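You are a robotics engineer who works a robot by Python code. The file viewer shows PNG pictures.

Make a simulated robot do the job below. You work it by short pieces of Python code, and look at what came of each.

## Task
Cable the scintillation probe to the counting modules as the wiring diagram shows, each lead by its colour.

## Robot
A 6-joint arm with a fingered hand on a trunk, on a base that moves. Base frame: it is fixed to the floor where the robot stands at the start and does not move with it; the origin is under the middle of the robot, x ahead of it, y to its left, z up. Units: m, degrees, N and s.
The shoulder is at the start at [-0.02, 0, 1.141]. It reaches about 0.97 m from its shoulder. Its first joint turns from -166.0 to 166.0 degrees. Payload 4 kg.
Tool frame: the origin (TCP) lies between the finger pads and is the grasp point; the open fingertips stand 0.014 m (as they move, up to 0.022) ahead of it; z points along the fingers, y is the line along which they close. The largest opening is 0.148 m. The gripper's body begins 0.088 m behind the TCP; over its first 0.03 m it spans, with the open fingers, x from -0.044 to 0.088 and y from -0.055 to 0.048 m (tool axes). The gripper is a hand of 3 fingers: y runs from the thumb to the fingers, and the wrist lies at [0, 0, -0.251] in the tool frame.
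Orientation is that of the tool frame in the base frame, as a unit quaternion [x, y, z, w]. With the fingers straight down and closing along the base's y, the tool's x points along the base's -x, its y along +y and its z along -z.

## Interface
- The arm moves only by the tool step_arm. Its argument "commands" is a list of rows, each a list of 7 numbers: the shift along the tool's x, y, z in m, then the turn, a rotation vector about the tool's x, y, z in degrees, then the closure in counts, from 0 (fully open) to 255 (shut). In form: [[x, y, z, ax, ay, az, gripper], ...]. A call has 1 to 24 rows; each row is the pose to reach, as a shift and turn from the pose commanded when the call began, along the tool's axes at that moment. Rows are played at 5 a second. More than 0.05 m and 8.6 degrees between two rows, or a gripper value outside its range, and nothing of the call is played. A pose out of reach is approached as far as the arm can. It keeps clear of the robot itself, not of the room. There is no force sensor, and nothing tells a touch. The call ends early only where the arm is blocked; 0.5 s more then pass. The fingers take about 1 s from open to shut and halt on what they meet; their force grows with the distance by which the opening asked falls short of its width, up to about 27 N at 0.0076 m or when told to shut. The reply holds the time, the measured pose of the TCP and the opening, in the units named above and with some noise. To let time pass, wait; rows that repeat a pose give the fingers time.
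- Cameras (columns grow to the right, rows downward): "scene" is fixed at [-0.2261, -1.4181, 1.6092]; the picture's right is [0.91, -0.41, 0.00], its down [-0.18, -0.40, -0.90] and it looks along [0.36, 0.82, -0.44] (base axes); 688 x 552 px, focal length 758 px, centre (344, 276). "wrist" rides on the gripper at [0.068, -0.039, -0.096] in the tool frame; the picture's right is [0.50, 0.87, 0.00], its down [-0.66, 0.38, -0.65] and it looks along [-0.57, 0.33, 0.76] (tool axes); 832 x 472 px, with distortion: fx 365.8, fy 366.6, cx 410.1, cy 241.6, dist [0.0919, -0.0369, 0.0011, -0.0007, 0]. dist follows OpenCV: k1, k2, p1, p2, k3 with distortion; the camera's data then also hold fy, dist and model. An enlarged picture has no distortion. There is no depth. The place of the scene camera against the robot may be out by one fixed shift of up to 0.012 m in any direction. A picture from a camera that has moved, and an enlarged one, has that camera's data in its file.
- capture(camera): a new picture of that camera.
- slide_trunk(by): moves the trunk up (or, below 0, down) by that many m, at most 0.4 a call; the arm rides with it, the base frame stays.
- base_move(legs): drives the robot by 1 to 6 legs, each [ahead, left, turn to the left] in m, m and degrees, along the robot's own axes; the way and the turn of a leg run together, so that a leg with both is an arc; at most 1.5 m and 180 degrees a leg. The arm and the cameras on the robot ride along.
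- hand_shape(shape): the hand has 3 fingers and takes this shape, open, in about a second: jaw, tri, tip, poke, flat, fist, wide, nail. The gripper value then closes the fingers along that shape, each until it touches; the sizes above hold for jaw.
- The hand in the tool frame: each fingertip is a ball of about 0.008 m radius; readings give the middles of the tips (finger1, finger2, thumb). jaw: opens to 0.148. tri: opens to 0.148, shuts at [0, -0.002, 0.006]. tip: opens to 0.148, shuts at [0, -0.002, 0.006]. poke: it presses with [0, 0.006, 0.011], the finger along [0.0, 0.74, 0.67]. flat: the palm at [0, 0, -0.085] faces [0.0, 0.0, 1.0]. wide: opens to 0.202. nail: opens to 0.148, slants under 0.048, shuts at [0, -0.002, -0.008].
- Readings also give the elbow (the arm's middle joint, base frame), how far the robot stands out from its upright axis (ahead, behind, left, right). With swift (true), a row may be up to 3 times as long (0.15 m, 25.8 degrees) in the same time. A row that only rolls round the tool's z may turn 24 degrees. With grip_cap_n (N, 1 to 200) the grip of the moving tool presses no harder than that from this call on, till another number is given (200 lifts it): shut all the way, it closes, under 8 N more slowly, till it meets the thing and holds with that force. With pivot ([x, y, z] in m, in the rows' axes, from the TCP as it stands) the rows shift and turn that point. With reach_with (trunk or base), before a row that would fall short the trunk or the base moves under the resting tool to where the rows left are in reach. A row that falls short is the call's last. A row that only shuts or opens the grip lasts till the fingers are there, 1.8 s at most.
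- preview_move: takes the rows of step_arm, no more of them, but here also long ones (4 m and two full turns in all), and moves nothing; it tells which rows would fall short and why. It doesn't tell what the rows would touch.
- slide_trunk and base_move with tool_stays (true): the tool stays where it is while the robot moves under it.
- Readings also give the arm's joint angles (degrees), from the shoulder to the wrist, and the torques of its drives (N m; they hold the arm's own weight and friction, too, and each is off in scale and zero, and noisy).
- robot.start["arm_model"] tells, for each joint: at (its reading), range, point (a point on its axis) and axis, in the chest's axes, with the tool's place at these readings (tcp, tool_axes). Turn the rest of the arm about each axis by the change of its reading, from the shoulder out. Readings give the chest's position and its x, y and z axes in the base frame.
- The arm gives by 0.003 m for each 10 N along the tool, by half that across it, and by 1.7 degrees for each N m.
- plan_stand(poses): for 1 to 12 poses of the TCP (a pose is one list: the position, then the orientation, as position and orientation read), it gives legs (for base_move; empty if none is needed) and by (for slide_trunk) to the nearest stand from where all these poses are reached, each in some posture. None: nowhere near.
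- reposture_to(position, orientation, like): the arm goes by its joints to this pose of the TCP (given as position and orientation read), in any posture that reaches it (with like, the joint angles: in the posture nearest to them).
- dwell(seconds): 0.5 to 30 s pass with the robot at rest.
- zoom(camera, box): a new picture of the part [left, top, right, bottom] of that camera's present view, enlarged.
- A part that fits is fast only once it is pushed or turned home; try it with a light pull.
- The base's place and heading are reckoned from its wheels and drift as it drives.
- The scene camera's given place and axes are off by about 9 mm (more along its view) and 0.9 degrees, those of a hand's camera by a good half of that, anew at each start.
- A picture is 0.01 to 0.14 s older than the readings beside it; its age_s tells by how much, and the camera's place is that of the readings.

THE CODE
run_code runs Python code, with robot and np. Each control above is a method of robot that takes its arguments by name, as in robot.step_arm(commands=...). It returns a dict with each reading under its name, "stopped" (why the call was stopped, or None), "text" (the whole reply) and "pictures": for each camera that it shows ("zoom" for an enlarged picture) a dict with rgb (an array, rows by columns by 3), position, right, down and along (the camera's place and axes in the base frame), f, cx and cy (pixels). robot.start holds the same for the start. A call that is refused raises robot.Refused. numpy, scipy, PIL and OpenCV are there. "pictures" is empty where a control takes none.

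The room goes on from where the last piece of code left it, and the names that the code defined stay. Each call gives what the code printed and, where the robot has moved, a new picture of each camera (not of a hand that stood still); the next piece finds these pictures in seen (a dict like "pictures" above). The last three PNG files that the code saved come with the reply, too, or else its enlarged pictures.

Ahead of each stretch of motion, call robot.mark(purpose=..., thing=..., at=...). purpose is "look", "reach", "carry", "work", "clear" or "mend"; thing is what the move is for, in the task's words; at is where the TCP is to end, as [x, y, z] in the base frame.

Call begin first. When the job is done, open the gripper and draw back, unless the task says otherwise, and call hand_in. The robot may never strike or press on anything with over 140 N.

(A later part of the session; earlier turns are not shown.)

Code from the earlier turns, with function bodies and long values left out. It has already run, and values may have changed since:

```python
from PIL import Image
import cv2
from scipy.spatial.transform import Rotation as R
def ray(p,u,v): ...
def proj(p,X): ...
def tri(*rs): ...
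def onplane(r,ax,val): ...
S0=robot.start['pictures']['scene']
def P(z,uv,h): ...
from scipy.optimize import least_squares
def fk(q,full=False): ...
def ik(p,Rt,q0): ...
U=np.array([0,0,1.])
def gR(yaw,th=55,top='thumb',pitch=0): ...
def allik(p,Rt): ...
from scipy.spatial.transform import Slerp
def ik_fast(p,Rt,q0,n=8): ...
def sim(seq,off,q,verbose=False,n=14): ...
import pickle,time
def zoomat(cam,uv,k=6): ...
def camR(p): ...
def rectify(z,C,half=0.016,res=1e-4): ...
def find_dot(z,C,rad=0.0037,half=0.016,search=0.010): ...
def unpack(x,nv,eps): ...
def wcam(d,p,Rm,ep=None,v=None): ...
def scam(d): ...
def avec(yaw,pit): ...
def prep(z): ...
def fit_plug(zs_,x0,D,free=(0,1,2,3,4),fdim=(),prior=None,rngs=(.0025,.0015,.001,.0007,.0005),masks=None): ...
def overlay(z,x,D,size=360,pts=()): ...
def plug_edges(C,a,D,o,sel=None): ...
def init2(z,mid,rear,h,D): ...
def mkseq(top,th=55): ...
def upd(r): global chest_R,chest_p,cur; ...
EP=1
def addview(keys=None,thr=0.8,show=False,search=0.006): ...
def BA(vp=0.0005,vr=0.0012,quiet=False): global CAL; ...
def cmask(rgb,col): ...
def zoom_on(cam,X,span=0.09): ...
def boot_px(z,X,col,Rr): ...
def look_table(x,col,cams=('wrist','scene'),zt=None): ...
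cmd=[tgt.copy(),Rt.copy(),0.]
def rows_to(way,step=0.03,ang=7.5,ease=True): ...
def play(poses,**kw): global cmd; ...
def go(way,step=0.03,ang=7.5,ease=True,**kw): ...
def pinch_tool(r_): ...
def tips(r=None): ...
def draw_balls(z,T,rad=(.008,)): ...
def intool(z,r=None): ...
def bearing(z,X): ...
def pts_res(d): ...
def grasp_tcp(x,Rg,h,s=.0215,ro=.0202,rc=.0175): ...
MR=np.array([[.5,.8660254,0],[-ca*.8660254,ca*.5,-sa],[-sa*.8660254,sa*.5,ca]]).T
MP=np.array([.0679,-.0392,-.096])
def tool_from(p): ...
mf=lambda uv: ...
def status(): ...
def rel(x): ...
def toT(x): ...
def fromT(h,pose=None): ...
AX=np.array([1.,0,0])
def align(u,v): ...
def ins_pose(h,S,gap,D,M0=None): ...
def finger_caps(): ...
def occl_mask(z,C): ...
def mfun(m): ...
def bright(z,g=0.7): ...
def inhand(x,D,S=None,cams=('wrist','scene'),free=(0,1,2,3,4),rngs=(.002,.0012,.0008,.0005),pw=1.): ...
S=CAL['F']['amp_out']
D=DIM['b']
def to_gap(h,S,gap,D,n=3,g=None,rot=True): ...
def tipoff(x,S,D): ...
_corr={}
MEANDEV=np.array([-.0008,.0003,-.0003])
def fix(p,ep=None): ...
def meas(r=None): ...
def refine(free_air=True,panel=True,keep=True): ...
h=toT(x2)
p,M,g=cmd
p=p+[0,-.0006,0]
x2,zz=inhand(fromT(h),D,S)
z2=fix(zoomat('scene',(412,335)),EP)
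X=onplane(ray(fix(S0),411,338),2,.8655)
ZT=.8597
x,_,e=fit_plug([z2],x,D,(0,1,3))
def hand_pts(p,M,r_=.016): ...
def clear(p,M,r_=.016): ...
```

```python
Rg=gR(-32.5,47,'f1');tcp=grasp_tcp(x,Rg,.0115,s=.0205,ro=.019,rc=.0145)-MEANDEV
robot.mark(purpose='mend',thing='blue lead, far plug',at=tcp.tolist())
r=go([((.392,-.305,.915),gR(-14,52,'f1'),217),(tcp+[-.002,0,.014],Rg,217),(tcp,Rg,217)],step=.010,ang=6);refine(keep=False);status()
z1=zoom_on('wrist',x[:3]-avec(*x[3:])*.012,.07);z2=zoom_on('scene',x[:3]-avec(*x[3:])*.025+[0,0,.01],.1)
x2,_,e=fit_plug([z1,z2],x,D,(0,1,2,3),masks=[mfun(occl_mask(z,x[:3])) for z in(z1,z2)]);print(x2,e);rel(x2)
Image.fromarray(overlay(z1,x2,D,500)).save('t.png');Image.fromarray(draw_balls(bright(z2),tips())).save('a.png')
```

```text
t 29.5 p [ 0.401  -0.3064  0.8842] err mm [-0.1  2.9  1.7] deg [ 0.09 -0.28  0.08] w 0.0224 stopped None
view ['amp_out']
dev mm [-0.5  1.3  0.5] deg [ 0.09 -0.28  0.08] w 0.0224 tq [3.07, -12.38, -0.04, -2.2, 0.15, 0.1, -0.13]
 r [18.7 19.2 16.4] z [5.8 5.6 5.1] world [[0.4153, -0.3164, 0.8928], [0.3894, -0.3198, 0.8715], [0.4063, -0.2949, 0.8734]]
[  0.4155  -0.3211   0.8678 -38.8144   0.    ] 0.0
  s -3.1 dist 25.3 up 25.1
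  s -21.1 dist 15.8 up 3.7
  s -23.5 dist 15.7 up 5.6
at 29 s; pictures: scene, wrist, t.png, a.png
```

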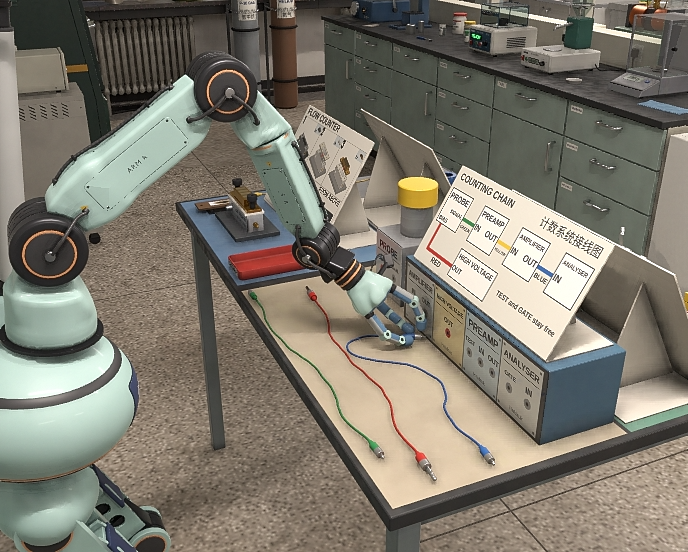

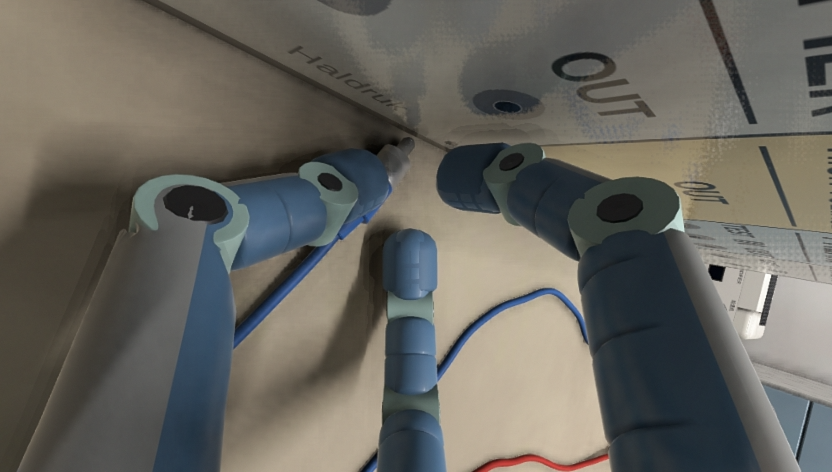

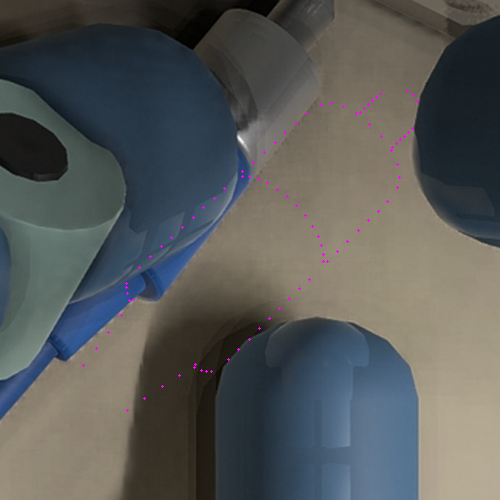

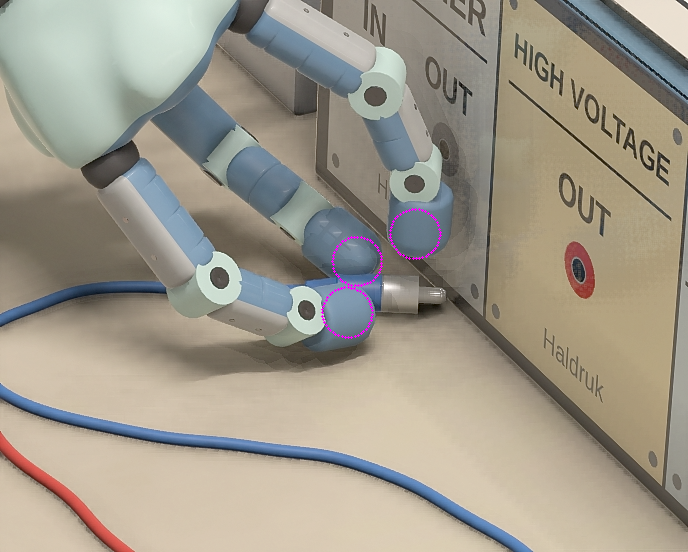

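```python
x0=x.copy();l=np.cross(U,avec(x[3],0));x0[:3]+=l*.008
ms=[mfun(occl_mask(z,x0[:3])) for z in(z1,z2)]
x2,_,e=fit_plug([z1,z2],x0,D,(0,1,2,3),masks=ms);print(x2,e);rel(x2)
Image.fromarray(np.hstack([overlay(z1,x2,D,400),overlay(z2,x2,D,400)])).save('a.png')
x=x2.copy();tcp=grasp_tcp(x,Rg,.015,s=.0215,ro=.019,rc=.0145)-MEANDEV;print(tcp-cmd[0],clear(tcp-[0,0,.008],Rg,.019))
r=play([(cmd[0]+[0,0,.005],Rg,217),(tcp+[0,0,.001],Rg,217),(tcp,Rg,217)]);refine(keep=False);status()
z1=zoom_on('wrist',x[:3]-avec(*x[3:])*.012,.07);z2=zoom_on('scene',x[:3]-avec(*x[3:])*.025+[0,0,.01],.1)
x2,_,e=fit_plug([z1,z2],x,D,(0,1,2,3),masks=[mfun(occl_mask(z,x[:3])) for z in(z1,z2)]);print(x2,e);rel(x2)
Image.fromarray(np.hstack([overlay(z1,x2,D,500),overlay(z2,x2,D,500)])).save('t.png')
```

```text
[  0.4215  -0.3095   0.865  -29.105    0.    ] 0.002685173490413303
  s -2.1 dist 29.2 up 27.8
  s -23.0 dist 25.5 up 6.5
  s -20.3 dist 9.9 up 8.3
[0.0029 0.0096 0.0035] {'f1tip': 2, 'f1k1': 0, 'f1k2': 7, 'thtip': 10, 'thk1': 13, 'cam': 10}
t 30.3 p [ 0.4027 -0.2978  0.8858] err mm [-1.3  1.8 -0.3] deg [-0.02 -0.16  0.15] w 0.0227 stopped None
view ['amp_in', 's_amp_bl']
corr mm [-0.91 -0.32  0.31] deg [ 0.02 -0.01 -0.01] rms 0.06 dev [-2.2  1.6  0. ]
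dev mm [-2.2  1.6  0. ] deg [ 0.   -0.17  0.14] w 0.0227 tq [0.93, -14.97, 0.02, -5.16, -0.26, -0.88, -0.02]
 r [18.7 19.2 20.9] z [5.8 5.6 6. ] world [[0.4166, -0.3065, 0.8959], [0.3907, -0.31, 0.8746], [0.4093, -0.2813, 0.8744]]
[  0.4207  -0.3102   0.8655 -35.0462   0.    ] 0.0
  s -5.5 dist 30.3 up 30.3
  s -24.7 dist 19.3 up 9.1
  s -25.9 dist 19.3 up 8.9
at 31 s; pictures: scene, wrist, a.png, t.png
```

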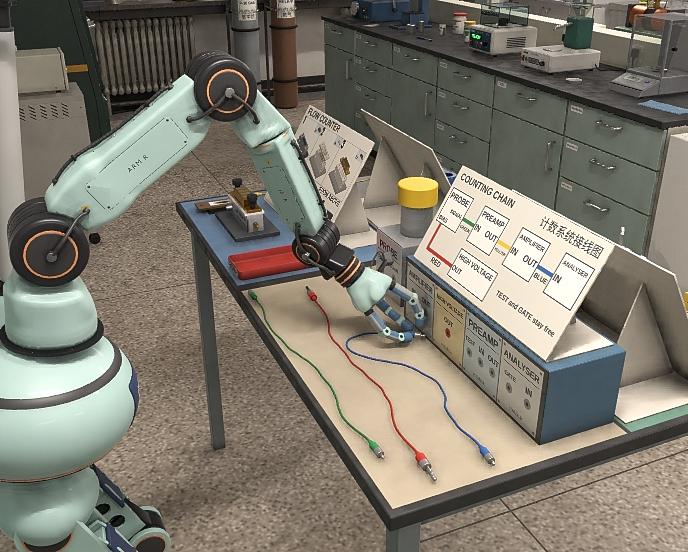

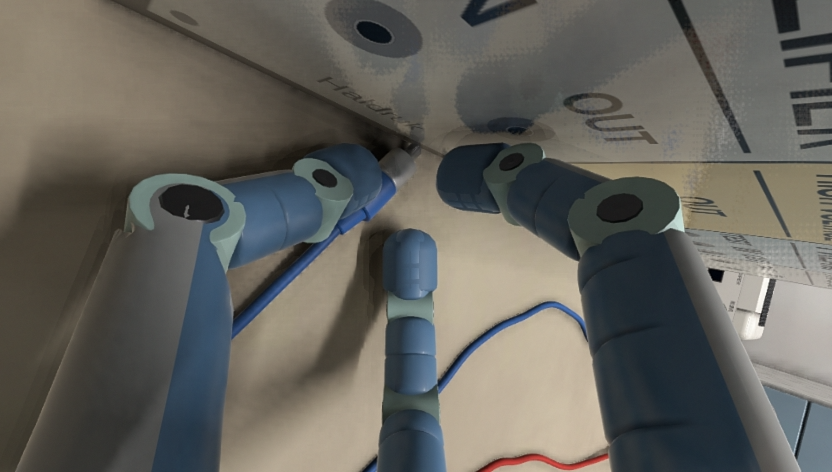

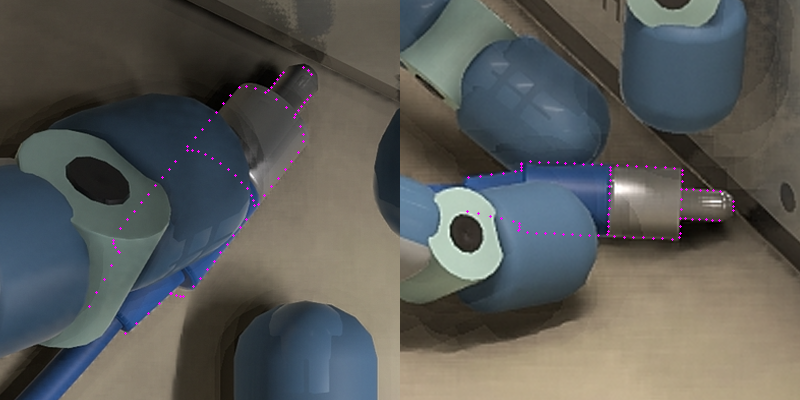

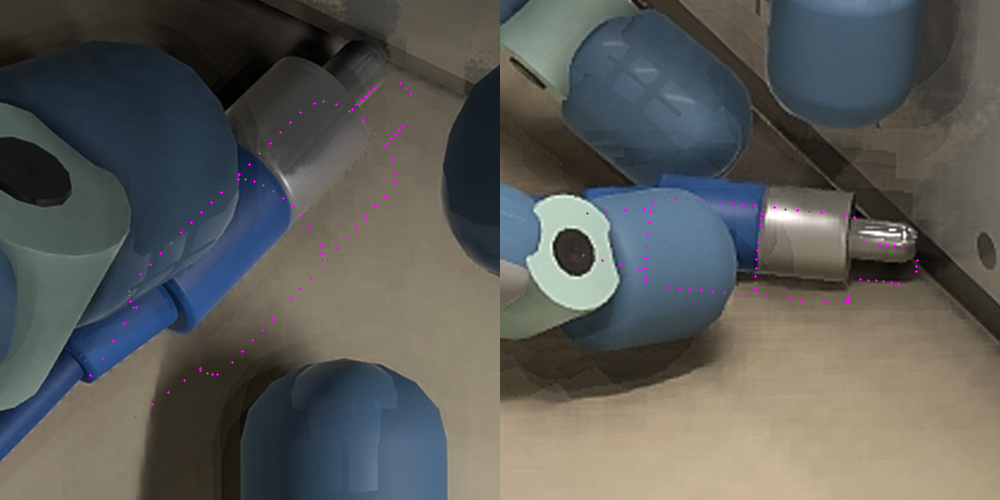

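```python
def score(zz,x,D,ms=None):
    tot=0
    for i,z in enumerate(zz):
        Pn,T,_=plug_edges(x[:3],avec(*x[3:]),D,z['position']);uv=proj(z,Pn);t=proj(z,Pn+T*1e-4)-uv
        t/=np.linalg.norm(t,axis=1,keepdims=True);nn=np.stack([-t[:,1],t[:,0]],1);sc=z['f']/((x[:3]-z['position'])@z['along']);k=max(1.5,.0003*sc)
        g=(uv[:,None]+nn[:,None]*np.array([-k,k])[None,:,None]).astype(np.float32)
        pr=cv2.remap(prep(z),g[...,0],g[...,1],cv2.INTER_LINEAR,borderMode=cv2.BORDER_REPLICATE);st=np.minimum(np.linalg.norm(pr[:,1]-pr[:,0],axis=1),.35)
        ok=np.ones(len(uv),bool) if ms is None else ms[i](uv)
        tot+=(np.where(ok,st,.08)).mean()
    return tot/len(zz)
def search_fit(zz,x,D,ms=None,free=(0,1,3),span=.008,yaws=(-10,-5,0,5,10),nbest=4):
    c=[];a=avec(x[3],0);l=np.cross(U,a);B=x[:3]-a*.012
    for dl in np.arange(-span,span+1e-6,.001):
        for ds in np.arange(-span/2,span/2+1e-6,.002):
            for dy in yaws:
                x0=np.r_[B+l*dl+a*ds+avec(x[3]+dy,0)*.012,x[3]+dy,x[4]];c.append((score(zz,x0,D,ms),x0))
    c.sort(key=lambda t:-t[0]);out=[]
    for s,x0 in c[:nbest]:
        xx,_,e=fit_plug(zz,x0,D,free,masks=ms,rngs=(.0012,.0008,.0005));out.append((score(zz,xx,D,ms),xx))
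    out.sort(key=lambda t:-t[0]);print('fit',out[0][1],'score',round(out[0][0],3));return out[0][1]
def look2(x,D,cams=('wrist','scene'),free=(0,1,2,3),span=.008,**kw):
    zz=[zoom_on(c,x[:3]-avec(*x[3:])*(.014-D['Lp']/2),.075+D['Lp']) for c in cams];ms=[mfun(occl_mask(z,x[:3]-avec(*x[3:])*.02)) for z in zz]
    x2=search_fit(zz,x,D,ms,free,span,**kw);rel(x2);Image.fromarray(np.hstack([overlay(bright(z),x2,D,500) for z in zz])).save('t.png');return x2
x2=look2(x,D)
Rg=gR(-28,47,'f1');tcp=grasp_tcp(x2,Rg,.007,s=.022,ro=.019,rc=.0145);print(clear(tcp,Rg,.019))
for th in (50,52):
    Rg=gR(-28,th,'f1');tcp=grasp_tcp(x2,Rg,.007,s=.022,ro=.019,rc=.0145);print(clear(tcp,Rg,.019))
```

```text
fit [  0.4237  -0.3051   0.8657 -35.1399   0.    ] score 0.236
  s -5.0 dist 30.6 up 30.2
  s -24.2 dist 24.6 up 8.9
  s -25.5 dist 14.2 up 8.7
{'f1tip': -1, 'f1k1': -2, 'f1k2': 5, 'f2tip': 24, 'thtip': 9, 'thk1': 13, 'cam': 14}
{'f1tip': 0, 'f1k1': 0, 'f1k2': 8, 'f2tip': 24, 'thtip': 9, 'thk1': 13, 'cam': 20}
{'f1tip': 1, 'f1k1': 1, 'f1k2': 11, 'f2tip': 24, 'thtip': 9, 'thk1': 14, 'cam': 23}
at 31 s; pictures: t.png
```

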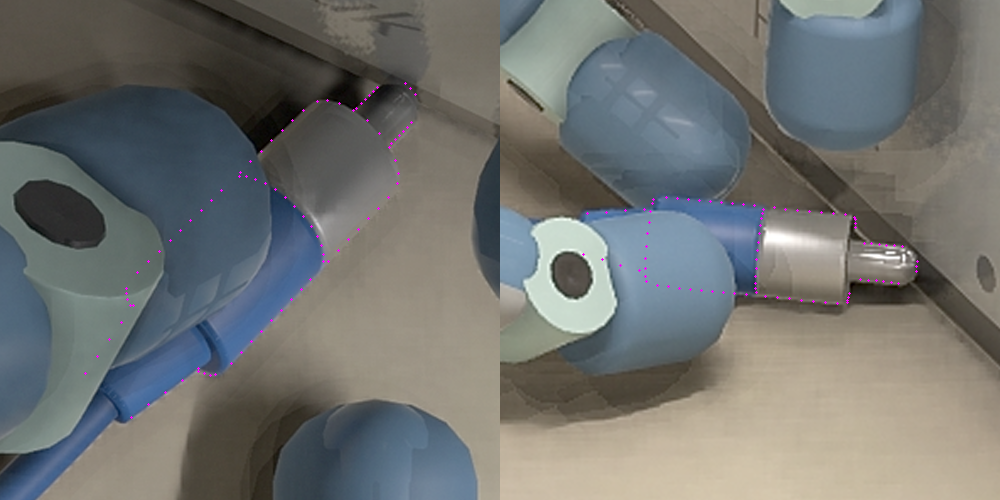

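```python
x=x2.copy();Rg=gR(-33,49,'f1');dev=meas()[0]-cmd[0];dev[2]=0;l=np.cross(U,avec(x[3],0))
tcp=grasp_tcp(x,Rg,.0045,s=.023,ro=.019,rc=.0145)-dev*.8-l*.0008;print(tcp-cmd[0],clear(tcp+dev,Rg,.019))
r=play([(tcp+[0,0,.010],Rg,217),(tcp+[0,0,.005],Rg,217),(tcp+[0,0,.002],Rg,217),(tcp,Rg,217)]);refine(False,keep=False);status()
x2=look2(x,D,span=.004)
z2=zoom_on('scene',x[:3]-avec(*x[3:])*.035+[0,0,.01],.1);Image.fromarray(draw_balls(bright(z2),tips())).save('a.png')
```

```text
[ 0.0023  0.0057 -0.0107] {'f1tip': 3, 'f1k1': 1, 'f1k2': 9, 'thtip': 9, 'thk1': 12, 'cam': 13}
t 31.8 p [ 0.4082 -0.2916  0.8798] err mm [1.9 2.4 4.4] deg [ 0.14 -0.56  0.06] w 0.0223 stopped None
view []
dev mm [1.9 2.4 4.4] deg [ 0.14 -0.56  0.06] w 0.0223 tq [2.12, -10.77, -0.09, -0.18, 0.33, 0.94, -0.19]
 r [18.7 19.4 17.7] z [5.8 4.6 5.4] world [[0.4225, -0.3, 0.8902], [0.3968, -0.3042, 0.8694], [0.4155, -0.2777, 0.8699]]
fit [  0.4241  -0.3046   0.8653 -35.0694   0.    ] score 0.209
  s -3.9 dist 25.1 up 24.9
  s -22.5 dist 16.0 up 4.1
  s -22.5 dist 17.7 up 4.6
at 32 s; pictures: scene, wrist, t.png, a.png
```

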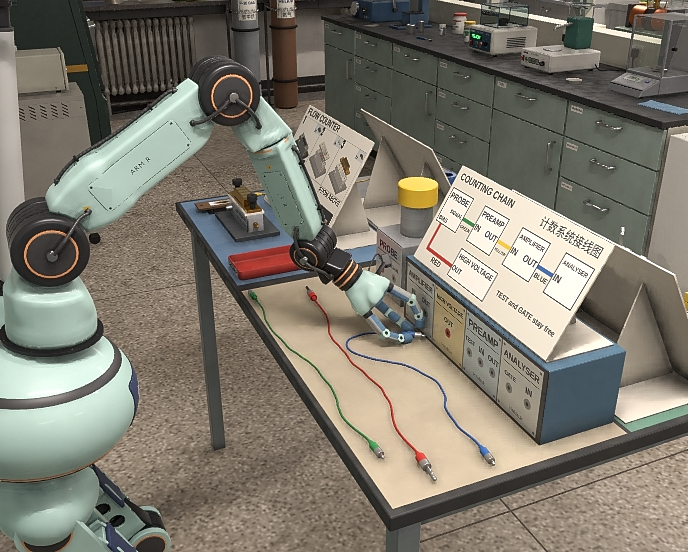

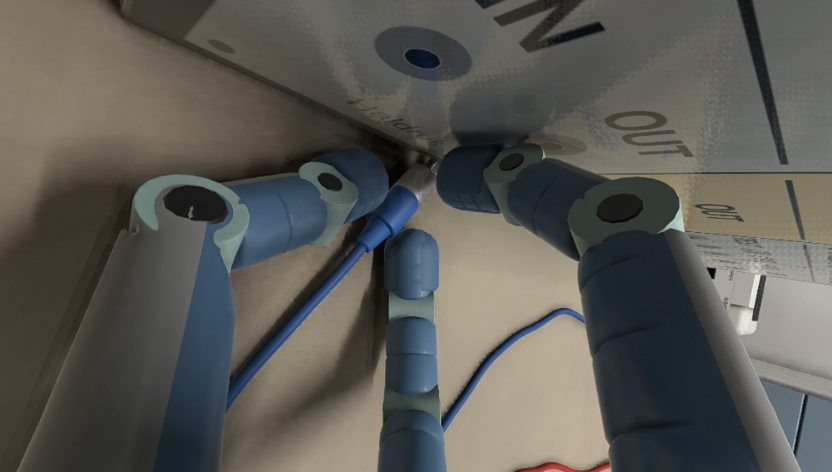

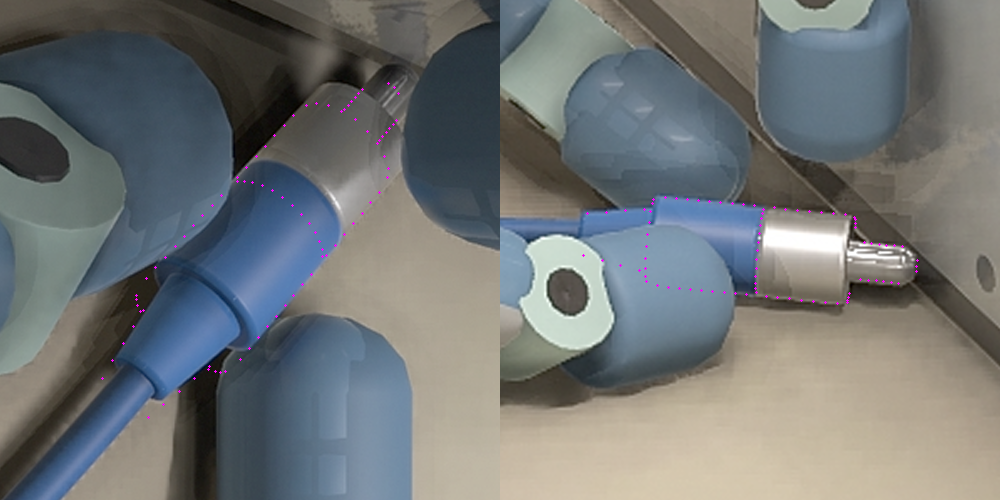

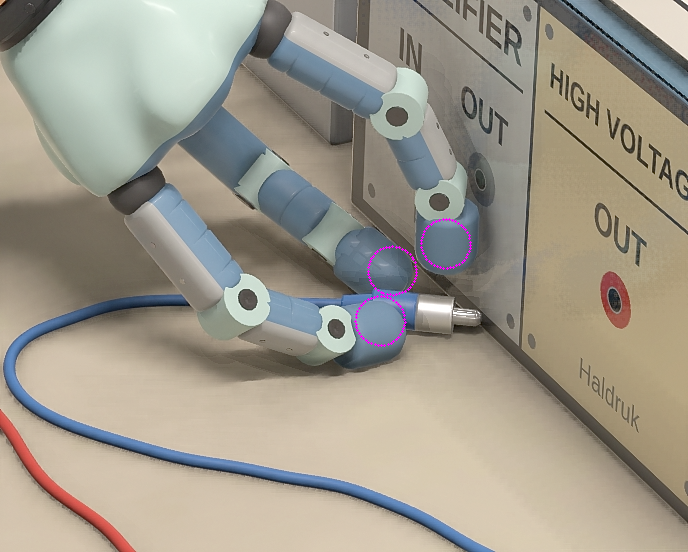

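```python
def refine_plug(x,D,free_air=False):
    """take the wrist camera's place from a plug that the scene camera has fixed"""
    k=cur['clock'];z=zoom_on('wrist',x[:3]-avec(*x[3:])*.012,.08);m=[mfun(occl_mask(z,x[:3]-avec(*x[3:])*.02))]
    xx=search_fit([z],x,D,m,(0,1,2),span=.003,yaws=(0,));_corr[k]=_corr.get(k,np.zeros(6))+np.r_[x[:3]-xx[:3],0,0,0];print('corr',_corr[k][:3]*1e3)
refine_plug(x,D);status();rel(x)
p=cmd[0].copy()
r=play([(p+[0,0,-.0005],Rg,228),(p+[0,0,-.0015],Rg,246)],grip_cap_n=8);status()
z2=zoom_on('scene',x[:3]-avec(*x[3:])*.025+[0,0,.005],.1);Image.fromarray(draw_balls(bright(z2),tips())).save('a.png')
x2=look2(x,D,cams=('scene',),free=(0,1,3),span=.004)
```

```text
fit [  0.4256  -0.3035   0.8681 -35.1399   0.    ] score 0.22
corr [-1.9106 -1.602  -2.3594]
dev mm [-0.1  0.8  2.1] deg [ 0.14 -0.56  0.06] w 0.0223 tq [2.12, -10.77, -0.09, -0.18, 0.33, 0.94, -0.19]
 r [18.7 19.4 17.7] z [5.8 4.6 5.4] world [[0.4206, -0.3016, 0.8878], [0.3949, -0.3058, 0.867], [0.4136, -0.2793, 0.8675]]
  s -4.6 dist 22.2 up 22.1
  s -23.2 dist 17.2 up 1.4
  s -23.1 dist 15.4 up 1.8
t 32.7 p [ 0.406  -0.2923  0.8751] err mm [-0.3  1.6  1.3] deg [ 0.07 -0.2  -0.01] w 0.0168 stopped None
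dev mm [-0.3  1.6  1.3] deg [ 0.07 -0.2  -0.01] w 0.0168 tq [0.7, -13.2, -0.09, -3.12, -0.02, -0.02, -0.15]
 r [ 5.3 12.9 12.1] z [1.5 3.7 4. ] world [[0.4096, -0.2952, 0.8781], [0.3992, -0.3022, 0.8691], [0.4112, -0.2829, 0.8682]]
fit [  0.4236  -0.306    0.8657 -32.0408   0.    ] score 0.208
  s -17.6 dist 12.6 up 12.5
  s -22.7 dist 10.3 up 3.4
  s -22.8 dist 13.2 up 2.5
at 33 s; pictures: scene, wrist, a.png, t.png
```

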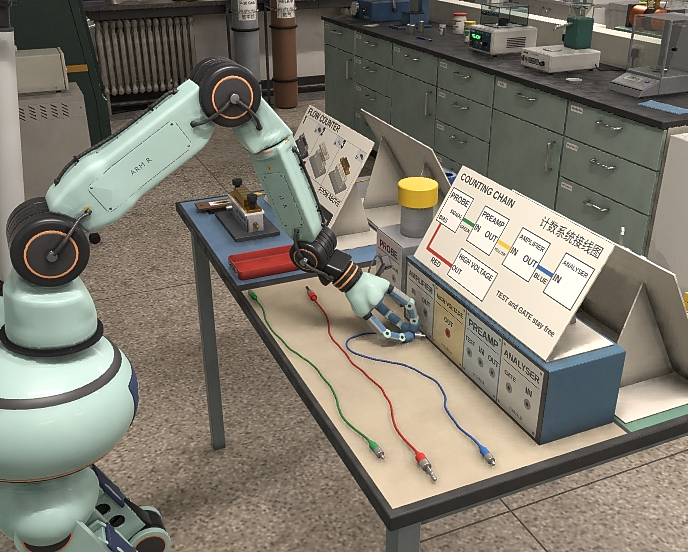

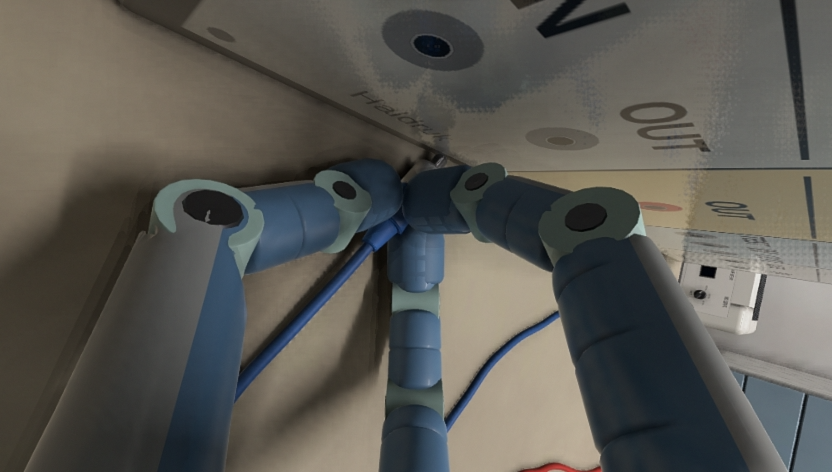

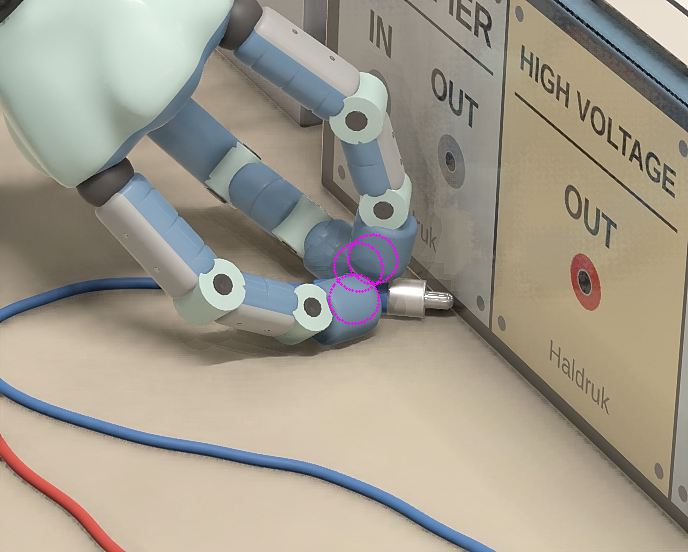

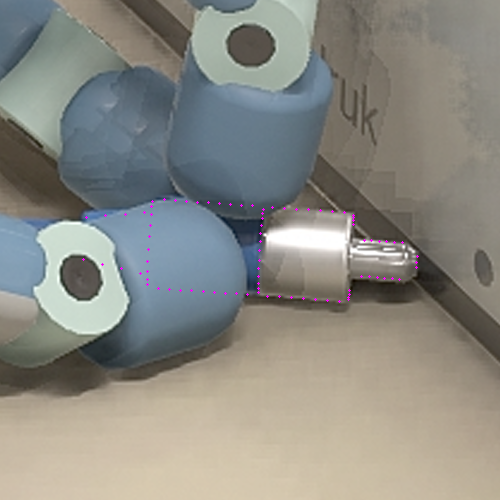

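```python
h=toT(x2);p=cmd[0].copy();a=avec(-33,0)
robot.mark(purpose='carry',thing='blue lead, far plug',at=(p-a*.015+[0,0,.022]).tolist())
r=play([(p-a*.002+[0,0,.006],Rg,246),(p-a*.008+[0,0,.013],Rg,246),(p-a*.015+[0,0,.022],Rg,246)]);refine(keep=False);status()
x=fromT(h);z2=zoom_on('scene',x[:3]-avec(*x[3:])*.025+[0,0,.005],.1);Image.fromarray(draw_balls(bright(z2),tips())).save('a.png')
x2,zz=inhand(x,D,rngs=(.003,.002,.0012,.0008,.0005))
```

```text
t 33.8 p [ 0.393  -0.2841  0.895 ] err mm [-0.8  1.6 -0.8] deg [0.04 0.08 0.12] w 0.0146 stopped None
view ['amp_in', 'amp_out', 's_amp_bl', 's_amp_br']
corr mm [-1.26 -0.31  0.1 ] deg [ 0.01 -0.05  0.01] rms 0.091 dev [-2.   1.3 -0.7]
dev mm [-2.   1.3 -0.7] deg [0.05 0.03 0.13] w 0.0146 tq [-0.05, -15.34, -0.04, -4.69, -0.17, -0.86, -0.1]
 r [10.8 14.4 14. ] z [4.2 5.5 4.7] world [[0.4006, -0.2897, 0.9004], [0.3845, -0.2943, 0.8858], [0.3978, -0.2736, 0.887]]
plug [  0.4105  -0.2977   0.8857 -31.9784   0.1144] 0.0
  s -12.6 dist 14.9 up 14.8
  s -23.8 dist 11.0 up 0.2
  s -23.5 dist 13.7 up 1.3
at 34 s; pictures: scene, wrist, a.png, t.png
```

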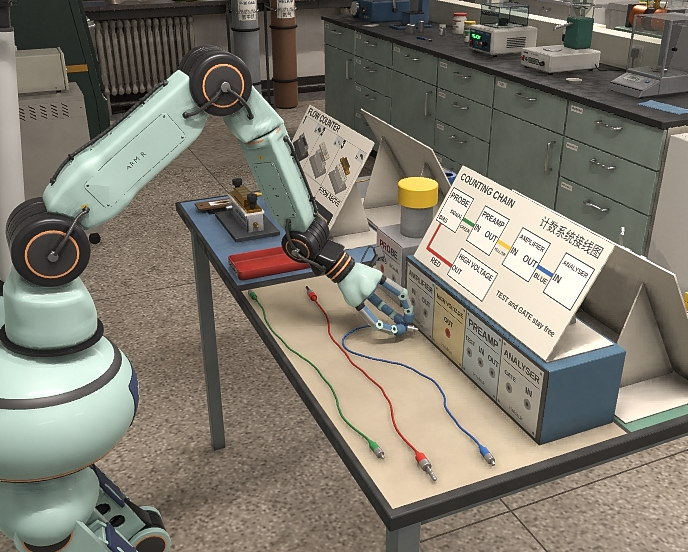

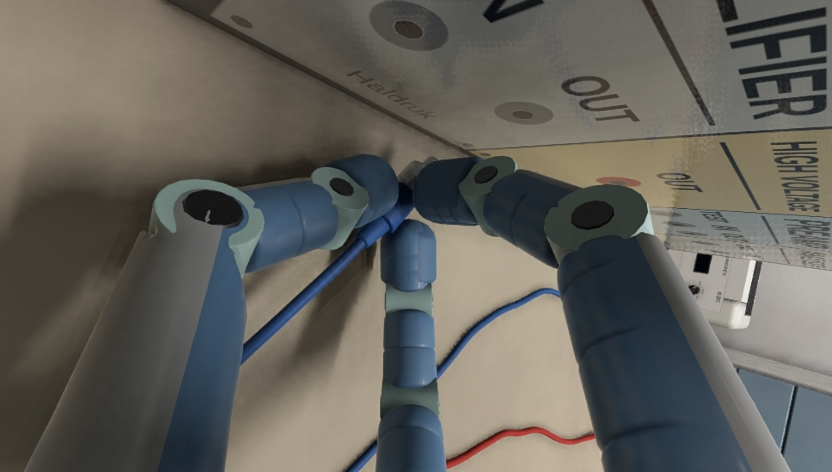

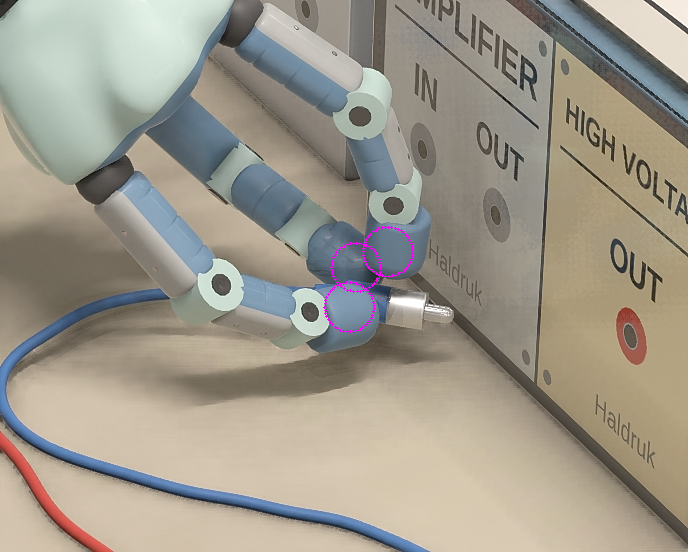

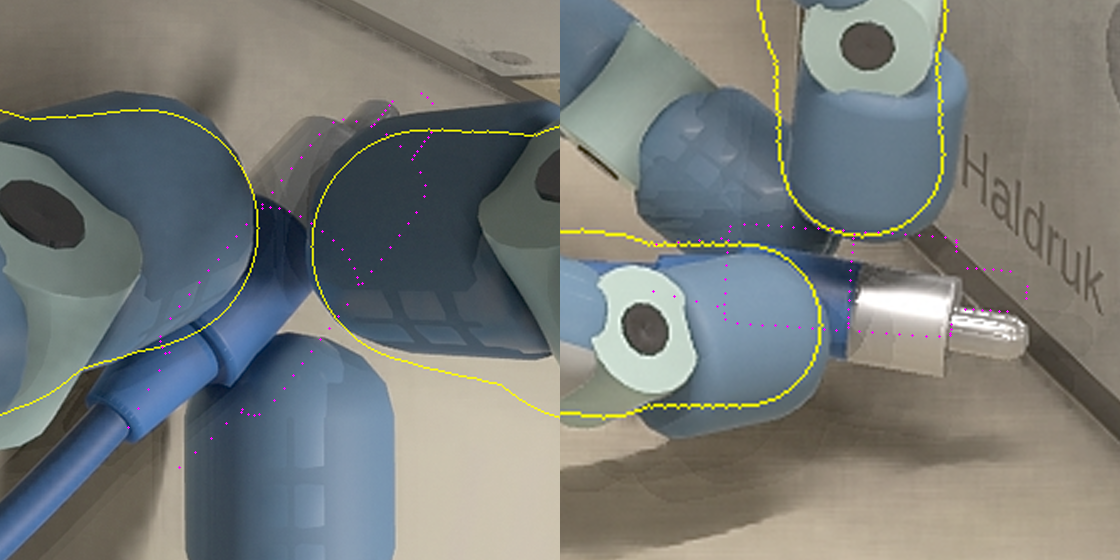

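```python
def inhand(x,D,S=None,cams=('wrist','scene'),wide=True,pw=.7):
    B=x[:3]-avec(*x[3:])*.019;zz=[zoom_on(c,x[:3]-avec(*x[3:])*(.012-D['Lp']/2),.07+D['Lp']) for c in cams];mk=[occl_mask(z,B) for z in zz];ms=[mfun(m) for m in mk]
    T=tips();lat=(T[1]-T[2])/np.linalg.norm(T[1]-T[2]);mid=(T[1]+T[2])/2;a0=avec(*x[3:]);s0=(x[:3]-mid)@a0
    def prior(xx):
        a=avec(*xx[3:]);d=mid-xx[:3];return np.r_[pw*((d-a*(d@a))@lat)/.0007,(xx[:3]-x[:3])/.008,(xx[3:]-x[3:])/15]
    c=[(score(zz,x,D,ms)+1,x)]
    if wide:
        for up in np.arange(.001,.0075,.001):
            for ds in(-.002,-.001,0,.001,.002):
                for dp in(-12,-9,-6,-3,0,3):
                    for dy in(-4,0,4):
                        a=avec(x[3]+dy,x[4]+dp);u=np.cross(lat,a);u*=np.sign(u[2])/np.linalg.norm(u)
                        x0=np.r_[mid-u*up+a*(s0+ds),x[3]+dy,x[4]+dp];c.append((score(zz,x0,D,ms),x0))
    c.sort(key=lambda t:-t[0]);out=[]
    for s,x0 in c[:6]:
        xx,_,e=fit_plug(zz,x0,D,masks=ms,prior=prior,rngs=(.0012,.0008,.0005));out.append((score(zz,xx,D,ms),xx))
    out.sort(key=lambda t:-t[0]);x2=out[0][1];print('plug',x2,'score',round(out[0][0],3));rel(x2)
    if len(out)>1:print('  next',[(round(s,3),np.round((o[:3]-x2[:3])*1e3,1).tolist(),np.round(o[3:]-x2[3:],1).tolist()) for s,o in out[1:3]])
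    Image.fromarray(np.hstack([overlay(bright(z),x2,D,560,[] if S is None else [S]) for z in zz])).save('t.png');return x2,zz
t0=time.time();x2,zz=inhand(x,D);print(time.time()-t0)
```

```text
plug [  0.4107  -0.2981   0.8801 -37.1713  -3.5205] score 0.203
  s -14.4 dist 19.5 up 19.4
  s -23.5 dist 13.5 up 4.2
  s -25.5 dist 12.8 up 5.3
  next [(np.float32(0.203), [0.0, -0.0, 0.0], [0.1, 0.1]), (np.float32(0.203), [0.0, -0.0, -0.0], [-0.0, -0.2])]
11.166198253631592
at 34 s; pictures: t.png
```

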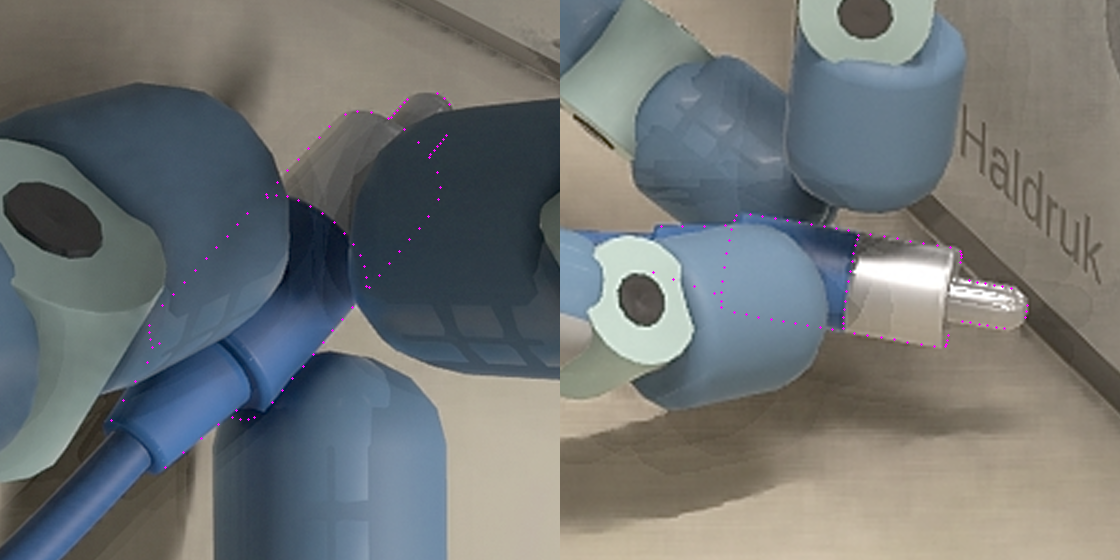

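```python
h=toT(x2);S=CAL['F']['amp_out'];DEV=np.array([-.0017,.0006,-.0002])
tp,M=ins_pose(h,S,.008,D,gR(0,52,'f1'));tp=tp-DEV;print(tp,clear(tp,M,.012))
robot.mark(purpose='carry',thing='blue lead, far plug, to AMPLIFIER OUT',at=tp.tolist())
r=go([((cmd[0]+tp)/2+[-.004,0,.003],Slerp([0,1],R.from_matrix([cmd[1],M]))(.5).as_matrix(),246),(tp,M,246)],step=.012,ang=6,grip_cap_n=16);refine();status()
x2,zz=inhand(fromT(h),D,S);o=tipoff(x2,S,D)
```

```text
[ 0.3919 -0.3056  0.9282] {'f1tip': 17, 'f1k1': 20}
t 35.7 p [ 0.3918 -0.3038  0.9277] err mm [-0.1  1.8 -0.5] deg [ 0.19 -0.02 -0.02] w 0.0112 stopped None
view ['amp_out', 'hv', 'test', 'pre_in', 's_amp_tr', 's_hv_br', 's_pre_bl', 's_pre_br', 's_an_bl']
corr mm [-1.32 -0.54 -0.14] deg [ 0.02  0.02 -0.04] rms 0.049 dev [-1.5  1.3 -0.7]
dev mm [-1.5  1.3 -0.7] deg [ 0.21  0.   -0.07] w 0.0112 tq [1.63, -14.12, 0.01, -5.39, 0.03, -1.02, -0.08]
 r [ 4.4 11.4 12.1] z [2.3 4.9 5.5] world [[0.3949, -0.3041, 0.9295], [0.3923, -0.3146, 0.9209], [0.3903, -0.2938, 0.9194]]
plug [ 0.417  -0.3049  0.9169  1.0408  4.344 ] score 0.101
  s -21.1 dist 14.3 up 14.2
  s -24.4 dist 11.0 up 5.9
  s -26.2 dist 12.4 up 4.4
  next [(np.float32(0.1), [-1.9, 0.1, -0.1], [-0.7, -1.3]), (np.float32(0.099), [-0.6, 2.4, -2.2], [5.7, -1.0])]
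tip - socket mm [-5.47 -0.36  3.04] yaw,pitch [1.  4.3]
at 36 s; pictures: scene, wrist, t.png
```

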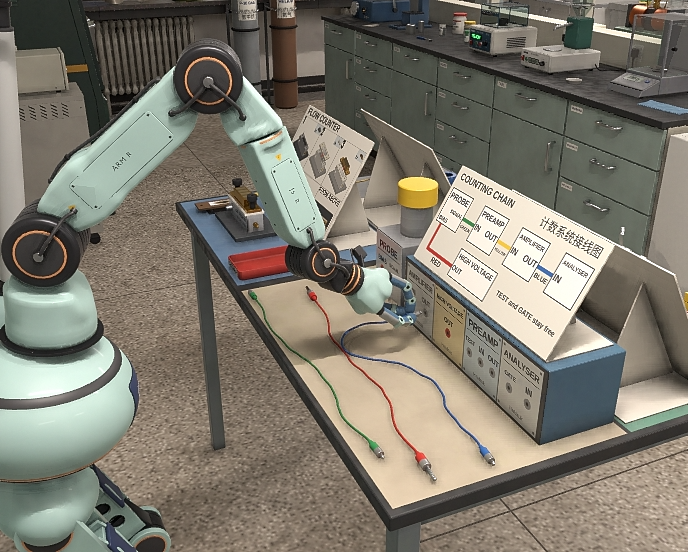

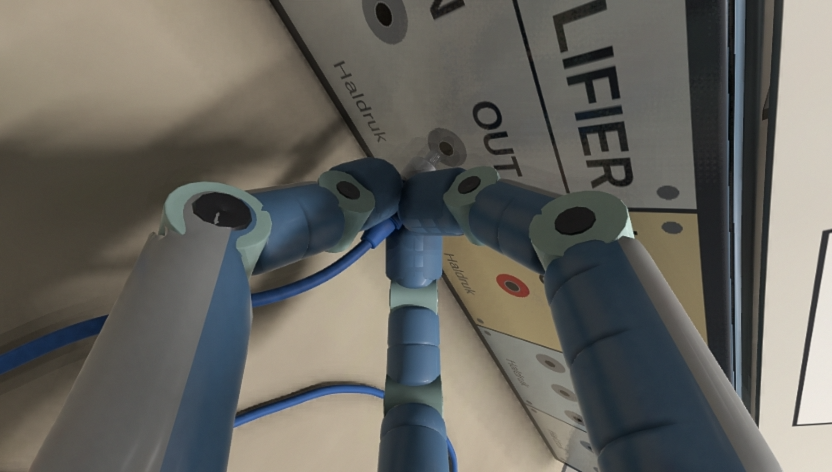

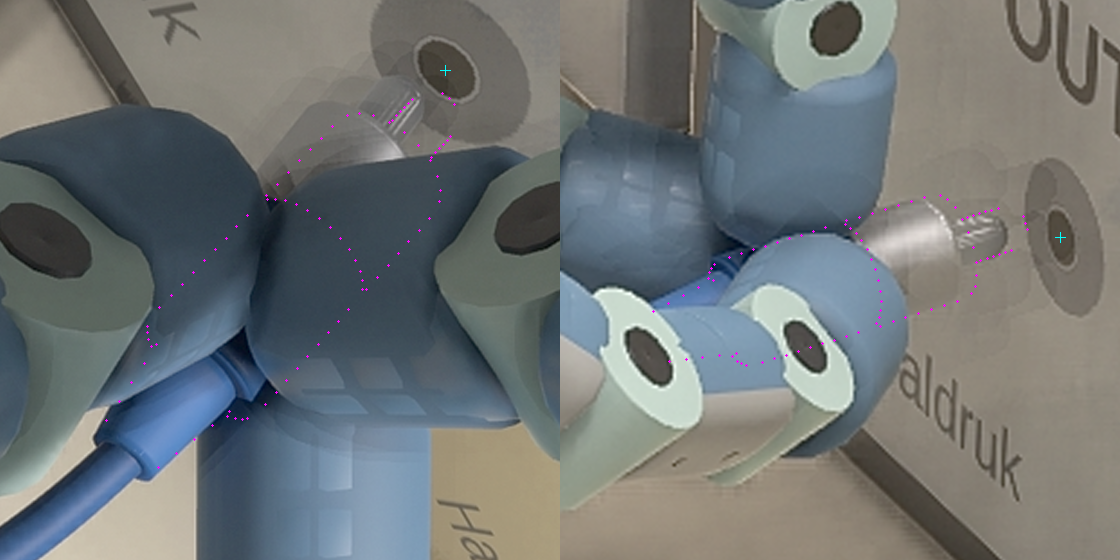

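```python
def showz(X,span=.05,g=.75):
    out=[]
    for c in('wrist','scene'):
        z=zoom_on(c,X,span);sc=z['f']/((X-z['position'])@z['along']);u=proj(z,X)[0];k=600/(span*sc)
        Mx=np.array([[k,0,300-k*u[0]],[0,k,300-k*u[1]]]);q=dict(z);q.pop('_lab',None);q['rgb']=cv2.warpAffine(z['rgb'],Mx,(600,600),flags=cv2.INTER_CUBIC)
        q['f']=z['f']*k;q['cx']=z['cx']*k+Mx[0,2];q['cy']=z['cy']*k+Mx[1,2];out.append(q)
    return out
def stretch(rgb):
    a=rgb.astype(float);lo,hi=np.percentile(a,1),np.percentile(a,99.5);return (255*np.clip((a-lo*.7)/(hi-lo*.7),0,1)**.85).astype(np.uint8)
def view2(zz,x=None,D=None,S=None,fn='t.png'):
    ims=[]
    for z in zz:
        im=np.ascontiguousarray(stretch(z['rgb']))
        if x is not None:
            for u in proj(z,plug_edges(x[:3],avec(*x[3:]),D,z['position'])[0]):cv2.circle(im,(int(round(u[0])),int(round(u[1]))),1,(255,0,255),-1)
        if S is not None:u=proj(z,S)[0];cv2.drawMarker(im,(int(u[0]),int(u[1])),(0,255,255),0,10)
        ims.append(im)
    Image.fromarray(np.hstack(ims)).save(fn)
zz=showz(x2[:3]-AX*.010,.06);view2(zz,S=S)
```

```text
at 36 s; pictures: t.png
```

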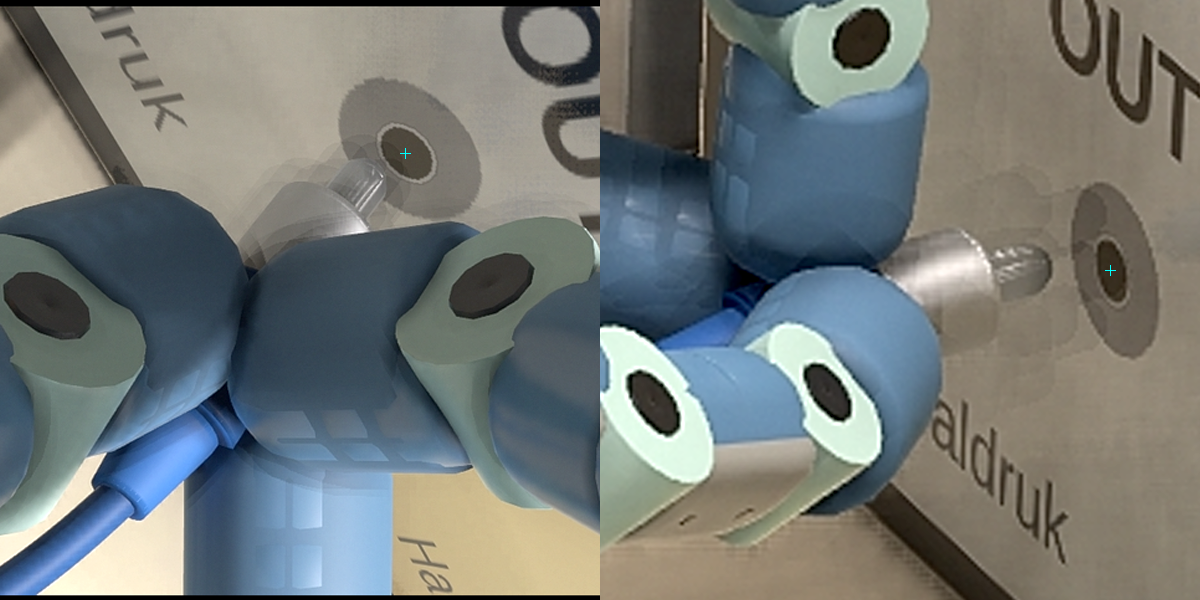

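```python
def from_picks(zz,picks,x0,D):
    T=tips();lat=(T[1]-T[2])/np.linalg.norm(T[1]-T[2]);mid=(T[1]+T[2])/2
    def res(x):
        a=avec(*x[3:]);r=[]
        for iz,s,uv in picks:
            z=zz[iz];X=x[:3]+a*s;r+=list((proj(z,X)[0]-uv)*((X-z['position'])@z['along'])/z['f']/.0003)
        d=mid-x[:3];return np.r_[r,((d-a*(d@a))@lat)/.0015,(x[3:]-x0[3:])/20]
    s=least_squares(res,x0,x_scale='jac');print('picks',s.x,np.round(s.fun,1));return s.x
xp=from_picks(zz,[(0,.007,(364,183)),(1,.007,(432,270)),(0,-.0375,(118,494))],fromT(h),D);rel(xp);tipoff(xp,S,D)
ms=[mfun(occl_mask(z,xp[:3]-AX*.019)) for z in zz]
x2,_,e=fit_plug(zz,xp,D,masks=ms,rngs=(.0008,.0005),prior=lambda xx:np.r_[(xx[:3]-xp[:3])/.001,(xx[3:]-xp[3:])/2]);print(x2,score(zz,xp,D,ms),score(zz,x2,D,ms));rel(x2);tipoff(x2,S,D)
view2(zz,x2,D,S)
```

```text
picks [ 0.4164 -0.3028  0.9153  3.128   0.3098] [ 0.3 -0.2 -0.2  0.2 -0.   0.1  0.3  0.2  0. ]
  s -21.5 dist 14.4 up 14.4
  s -24.7 dist 11.9 up 5.7
  s -25.5 dist 11.3 up 4.2
tip - socket mm [-6.02  2.05  0.81] yaw,pitch [3.1 0.3]
[ 0.4161 -0.3027  0.9153  4.4175  1.0277] 0.09954034 0.10982643
  s -21.0 dist 14.7 up 14.7
  s -24.5 dist 11.8 up 6.1
  s -24.9 dist 11.8 up 4.6
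tip - socket mm [-6.37  2.41  0.86] yaw,pitch [4.4 1. ]
at 36 s; pictures: t.png
```

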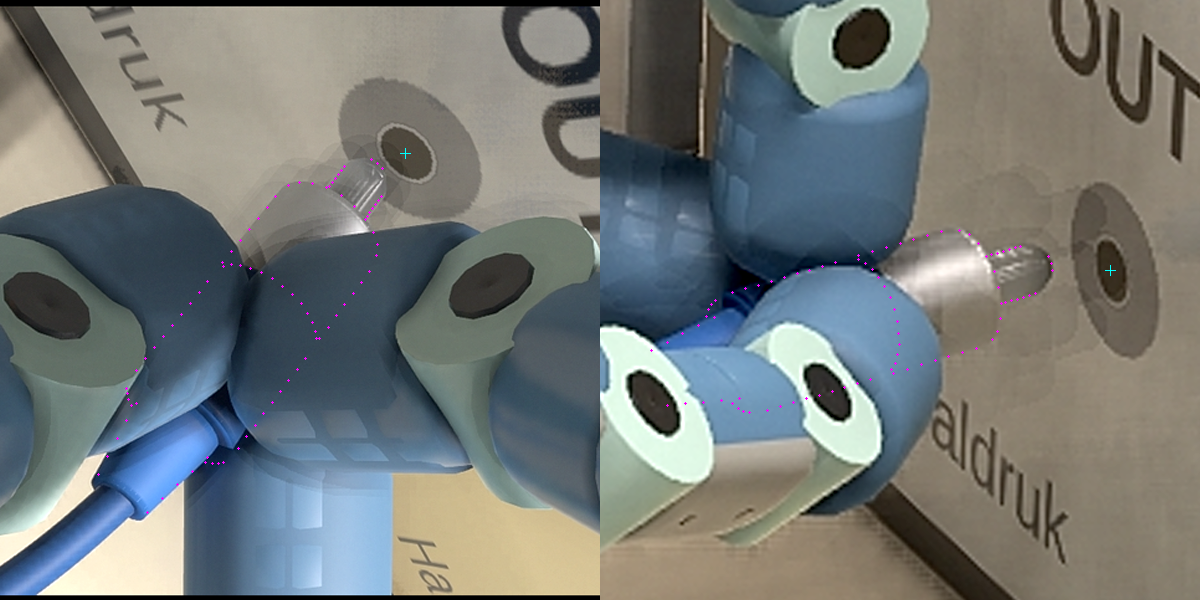

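```python
x2=(x2+xp)/2;h=toT(x2)
robot.mark(purpose='work',thing='blue plug into AMPLIFIER OUT',at=(S-M@h[:3]).tolist())
r=play(to_gap(h,S,.001,D,n=2));refine();status();x=fromT(h);tipoff(x,S,D)
zz=showz(x[:3]-AX*.010,.06);view2(zz,x,D,S)
```

```text
t 36.5 p [ 0.3968 -0.3036  0.9274] err mm [-0.3  2.  -0.4] deg [-0.08  0.13  0.2 ] w 0.0112 stopped None
view ['amp_in', 'hv', 'test', 'pre_in', 's_amp_tr', 's_hv_br', 's_pre_bl', 's_pre_br', 's_an_bl']
corr mm [-1.14 -0.76  0.  ] deg [ 0.08 -0.05  0.04] rms 0.055 dev [-1.3  1.4 -0.4]
dev mm [-1.3  1.4 -0.4] deg [-0.01  0.08  0.24] w 0.0112 tq [0.92, -14.22, 0.07, -5.14, 0.05, -0.99, -0.11]
 r [ 4.4 11.4 12.1] z [2.3 4.9 5.5] world [[0.4003, -0.3043, 0.9294], [0.397, -0.3146, 0.9208], [0.3963, -0.2937, 0.9192]]
tip - socket mm [-0.85  0.22  0.24] yaw,pitch [ 0.3 -0.1]
at 36 s; pictures: scene, wrist, t.png
```

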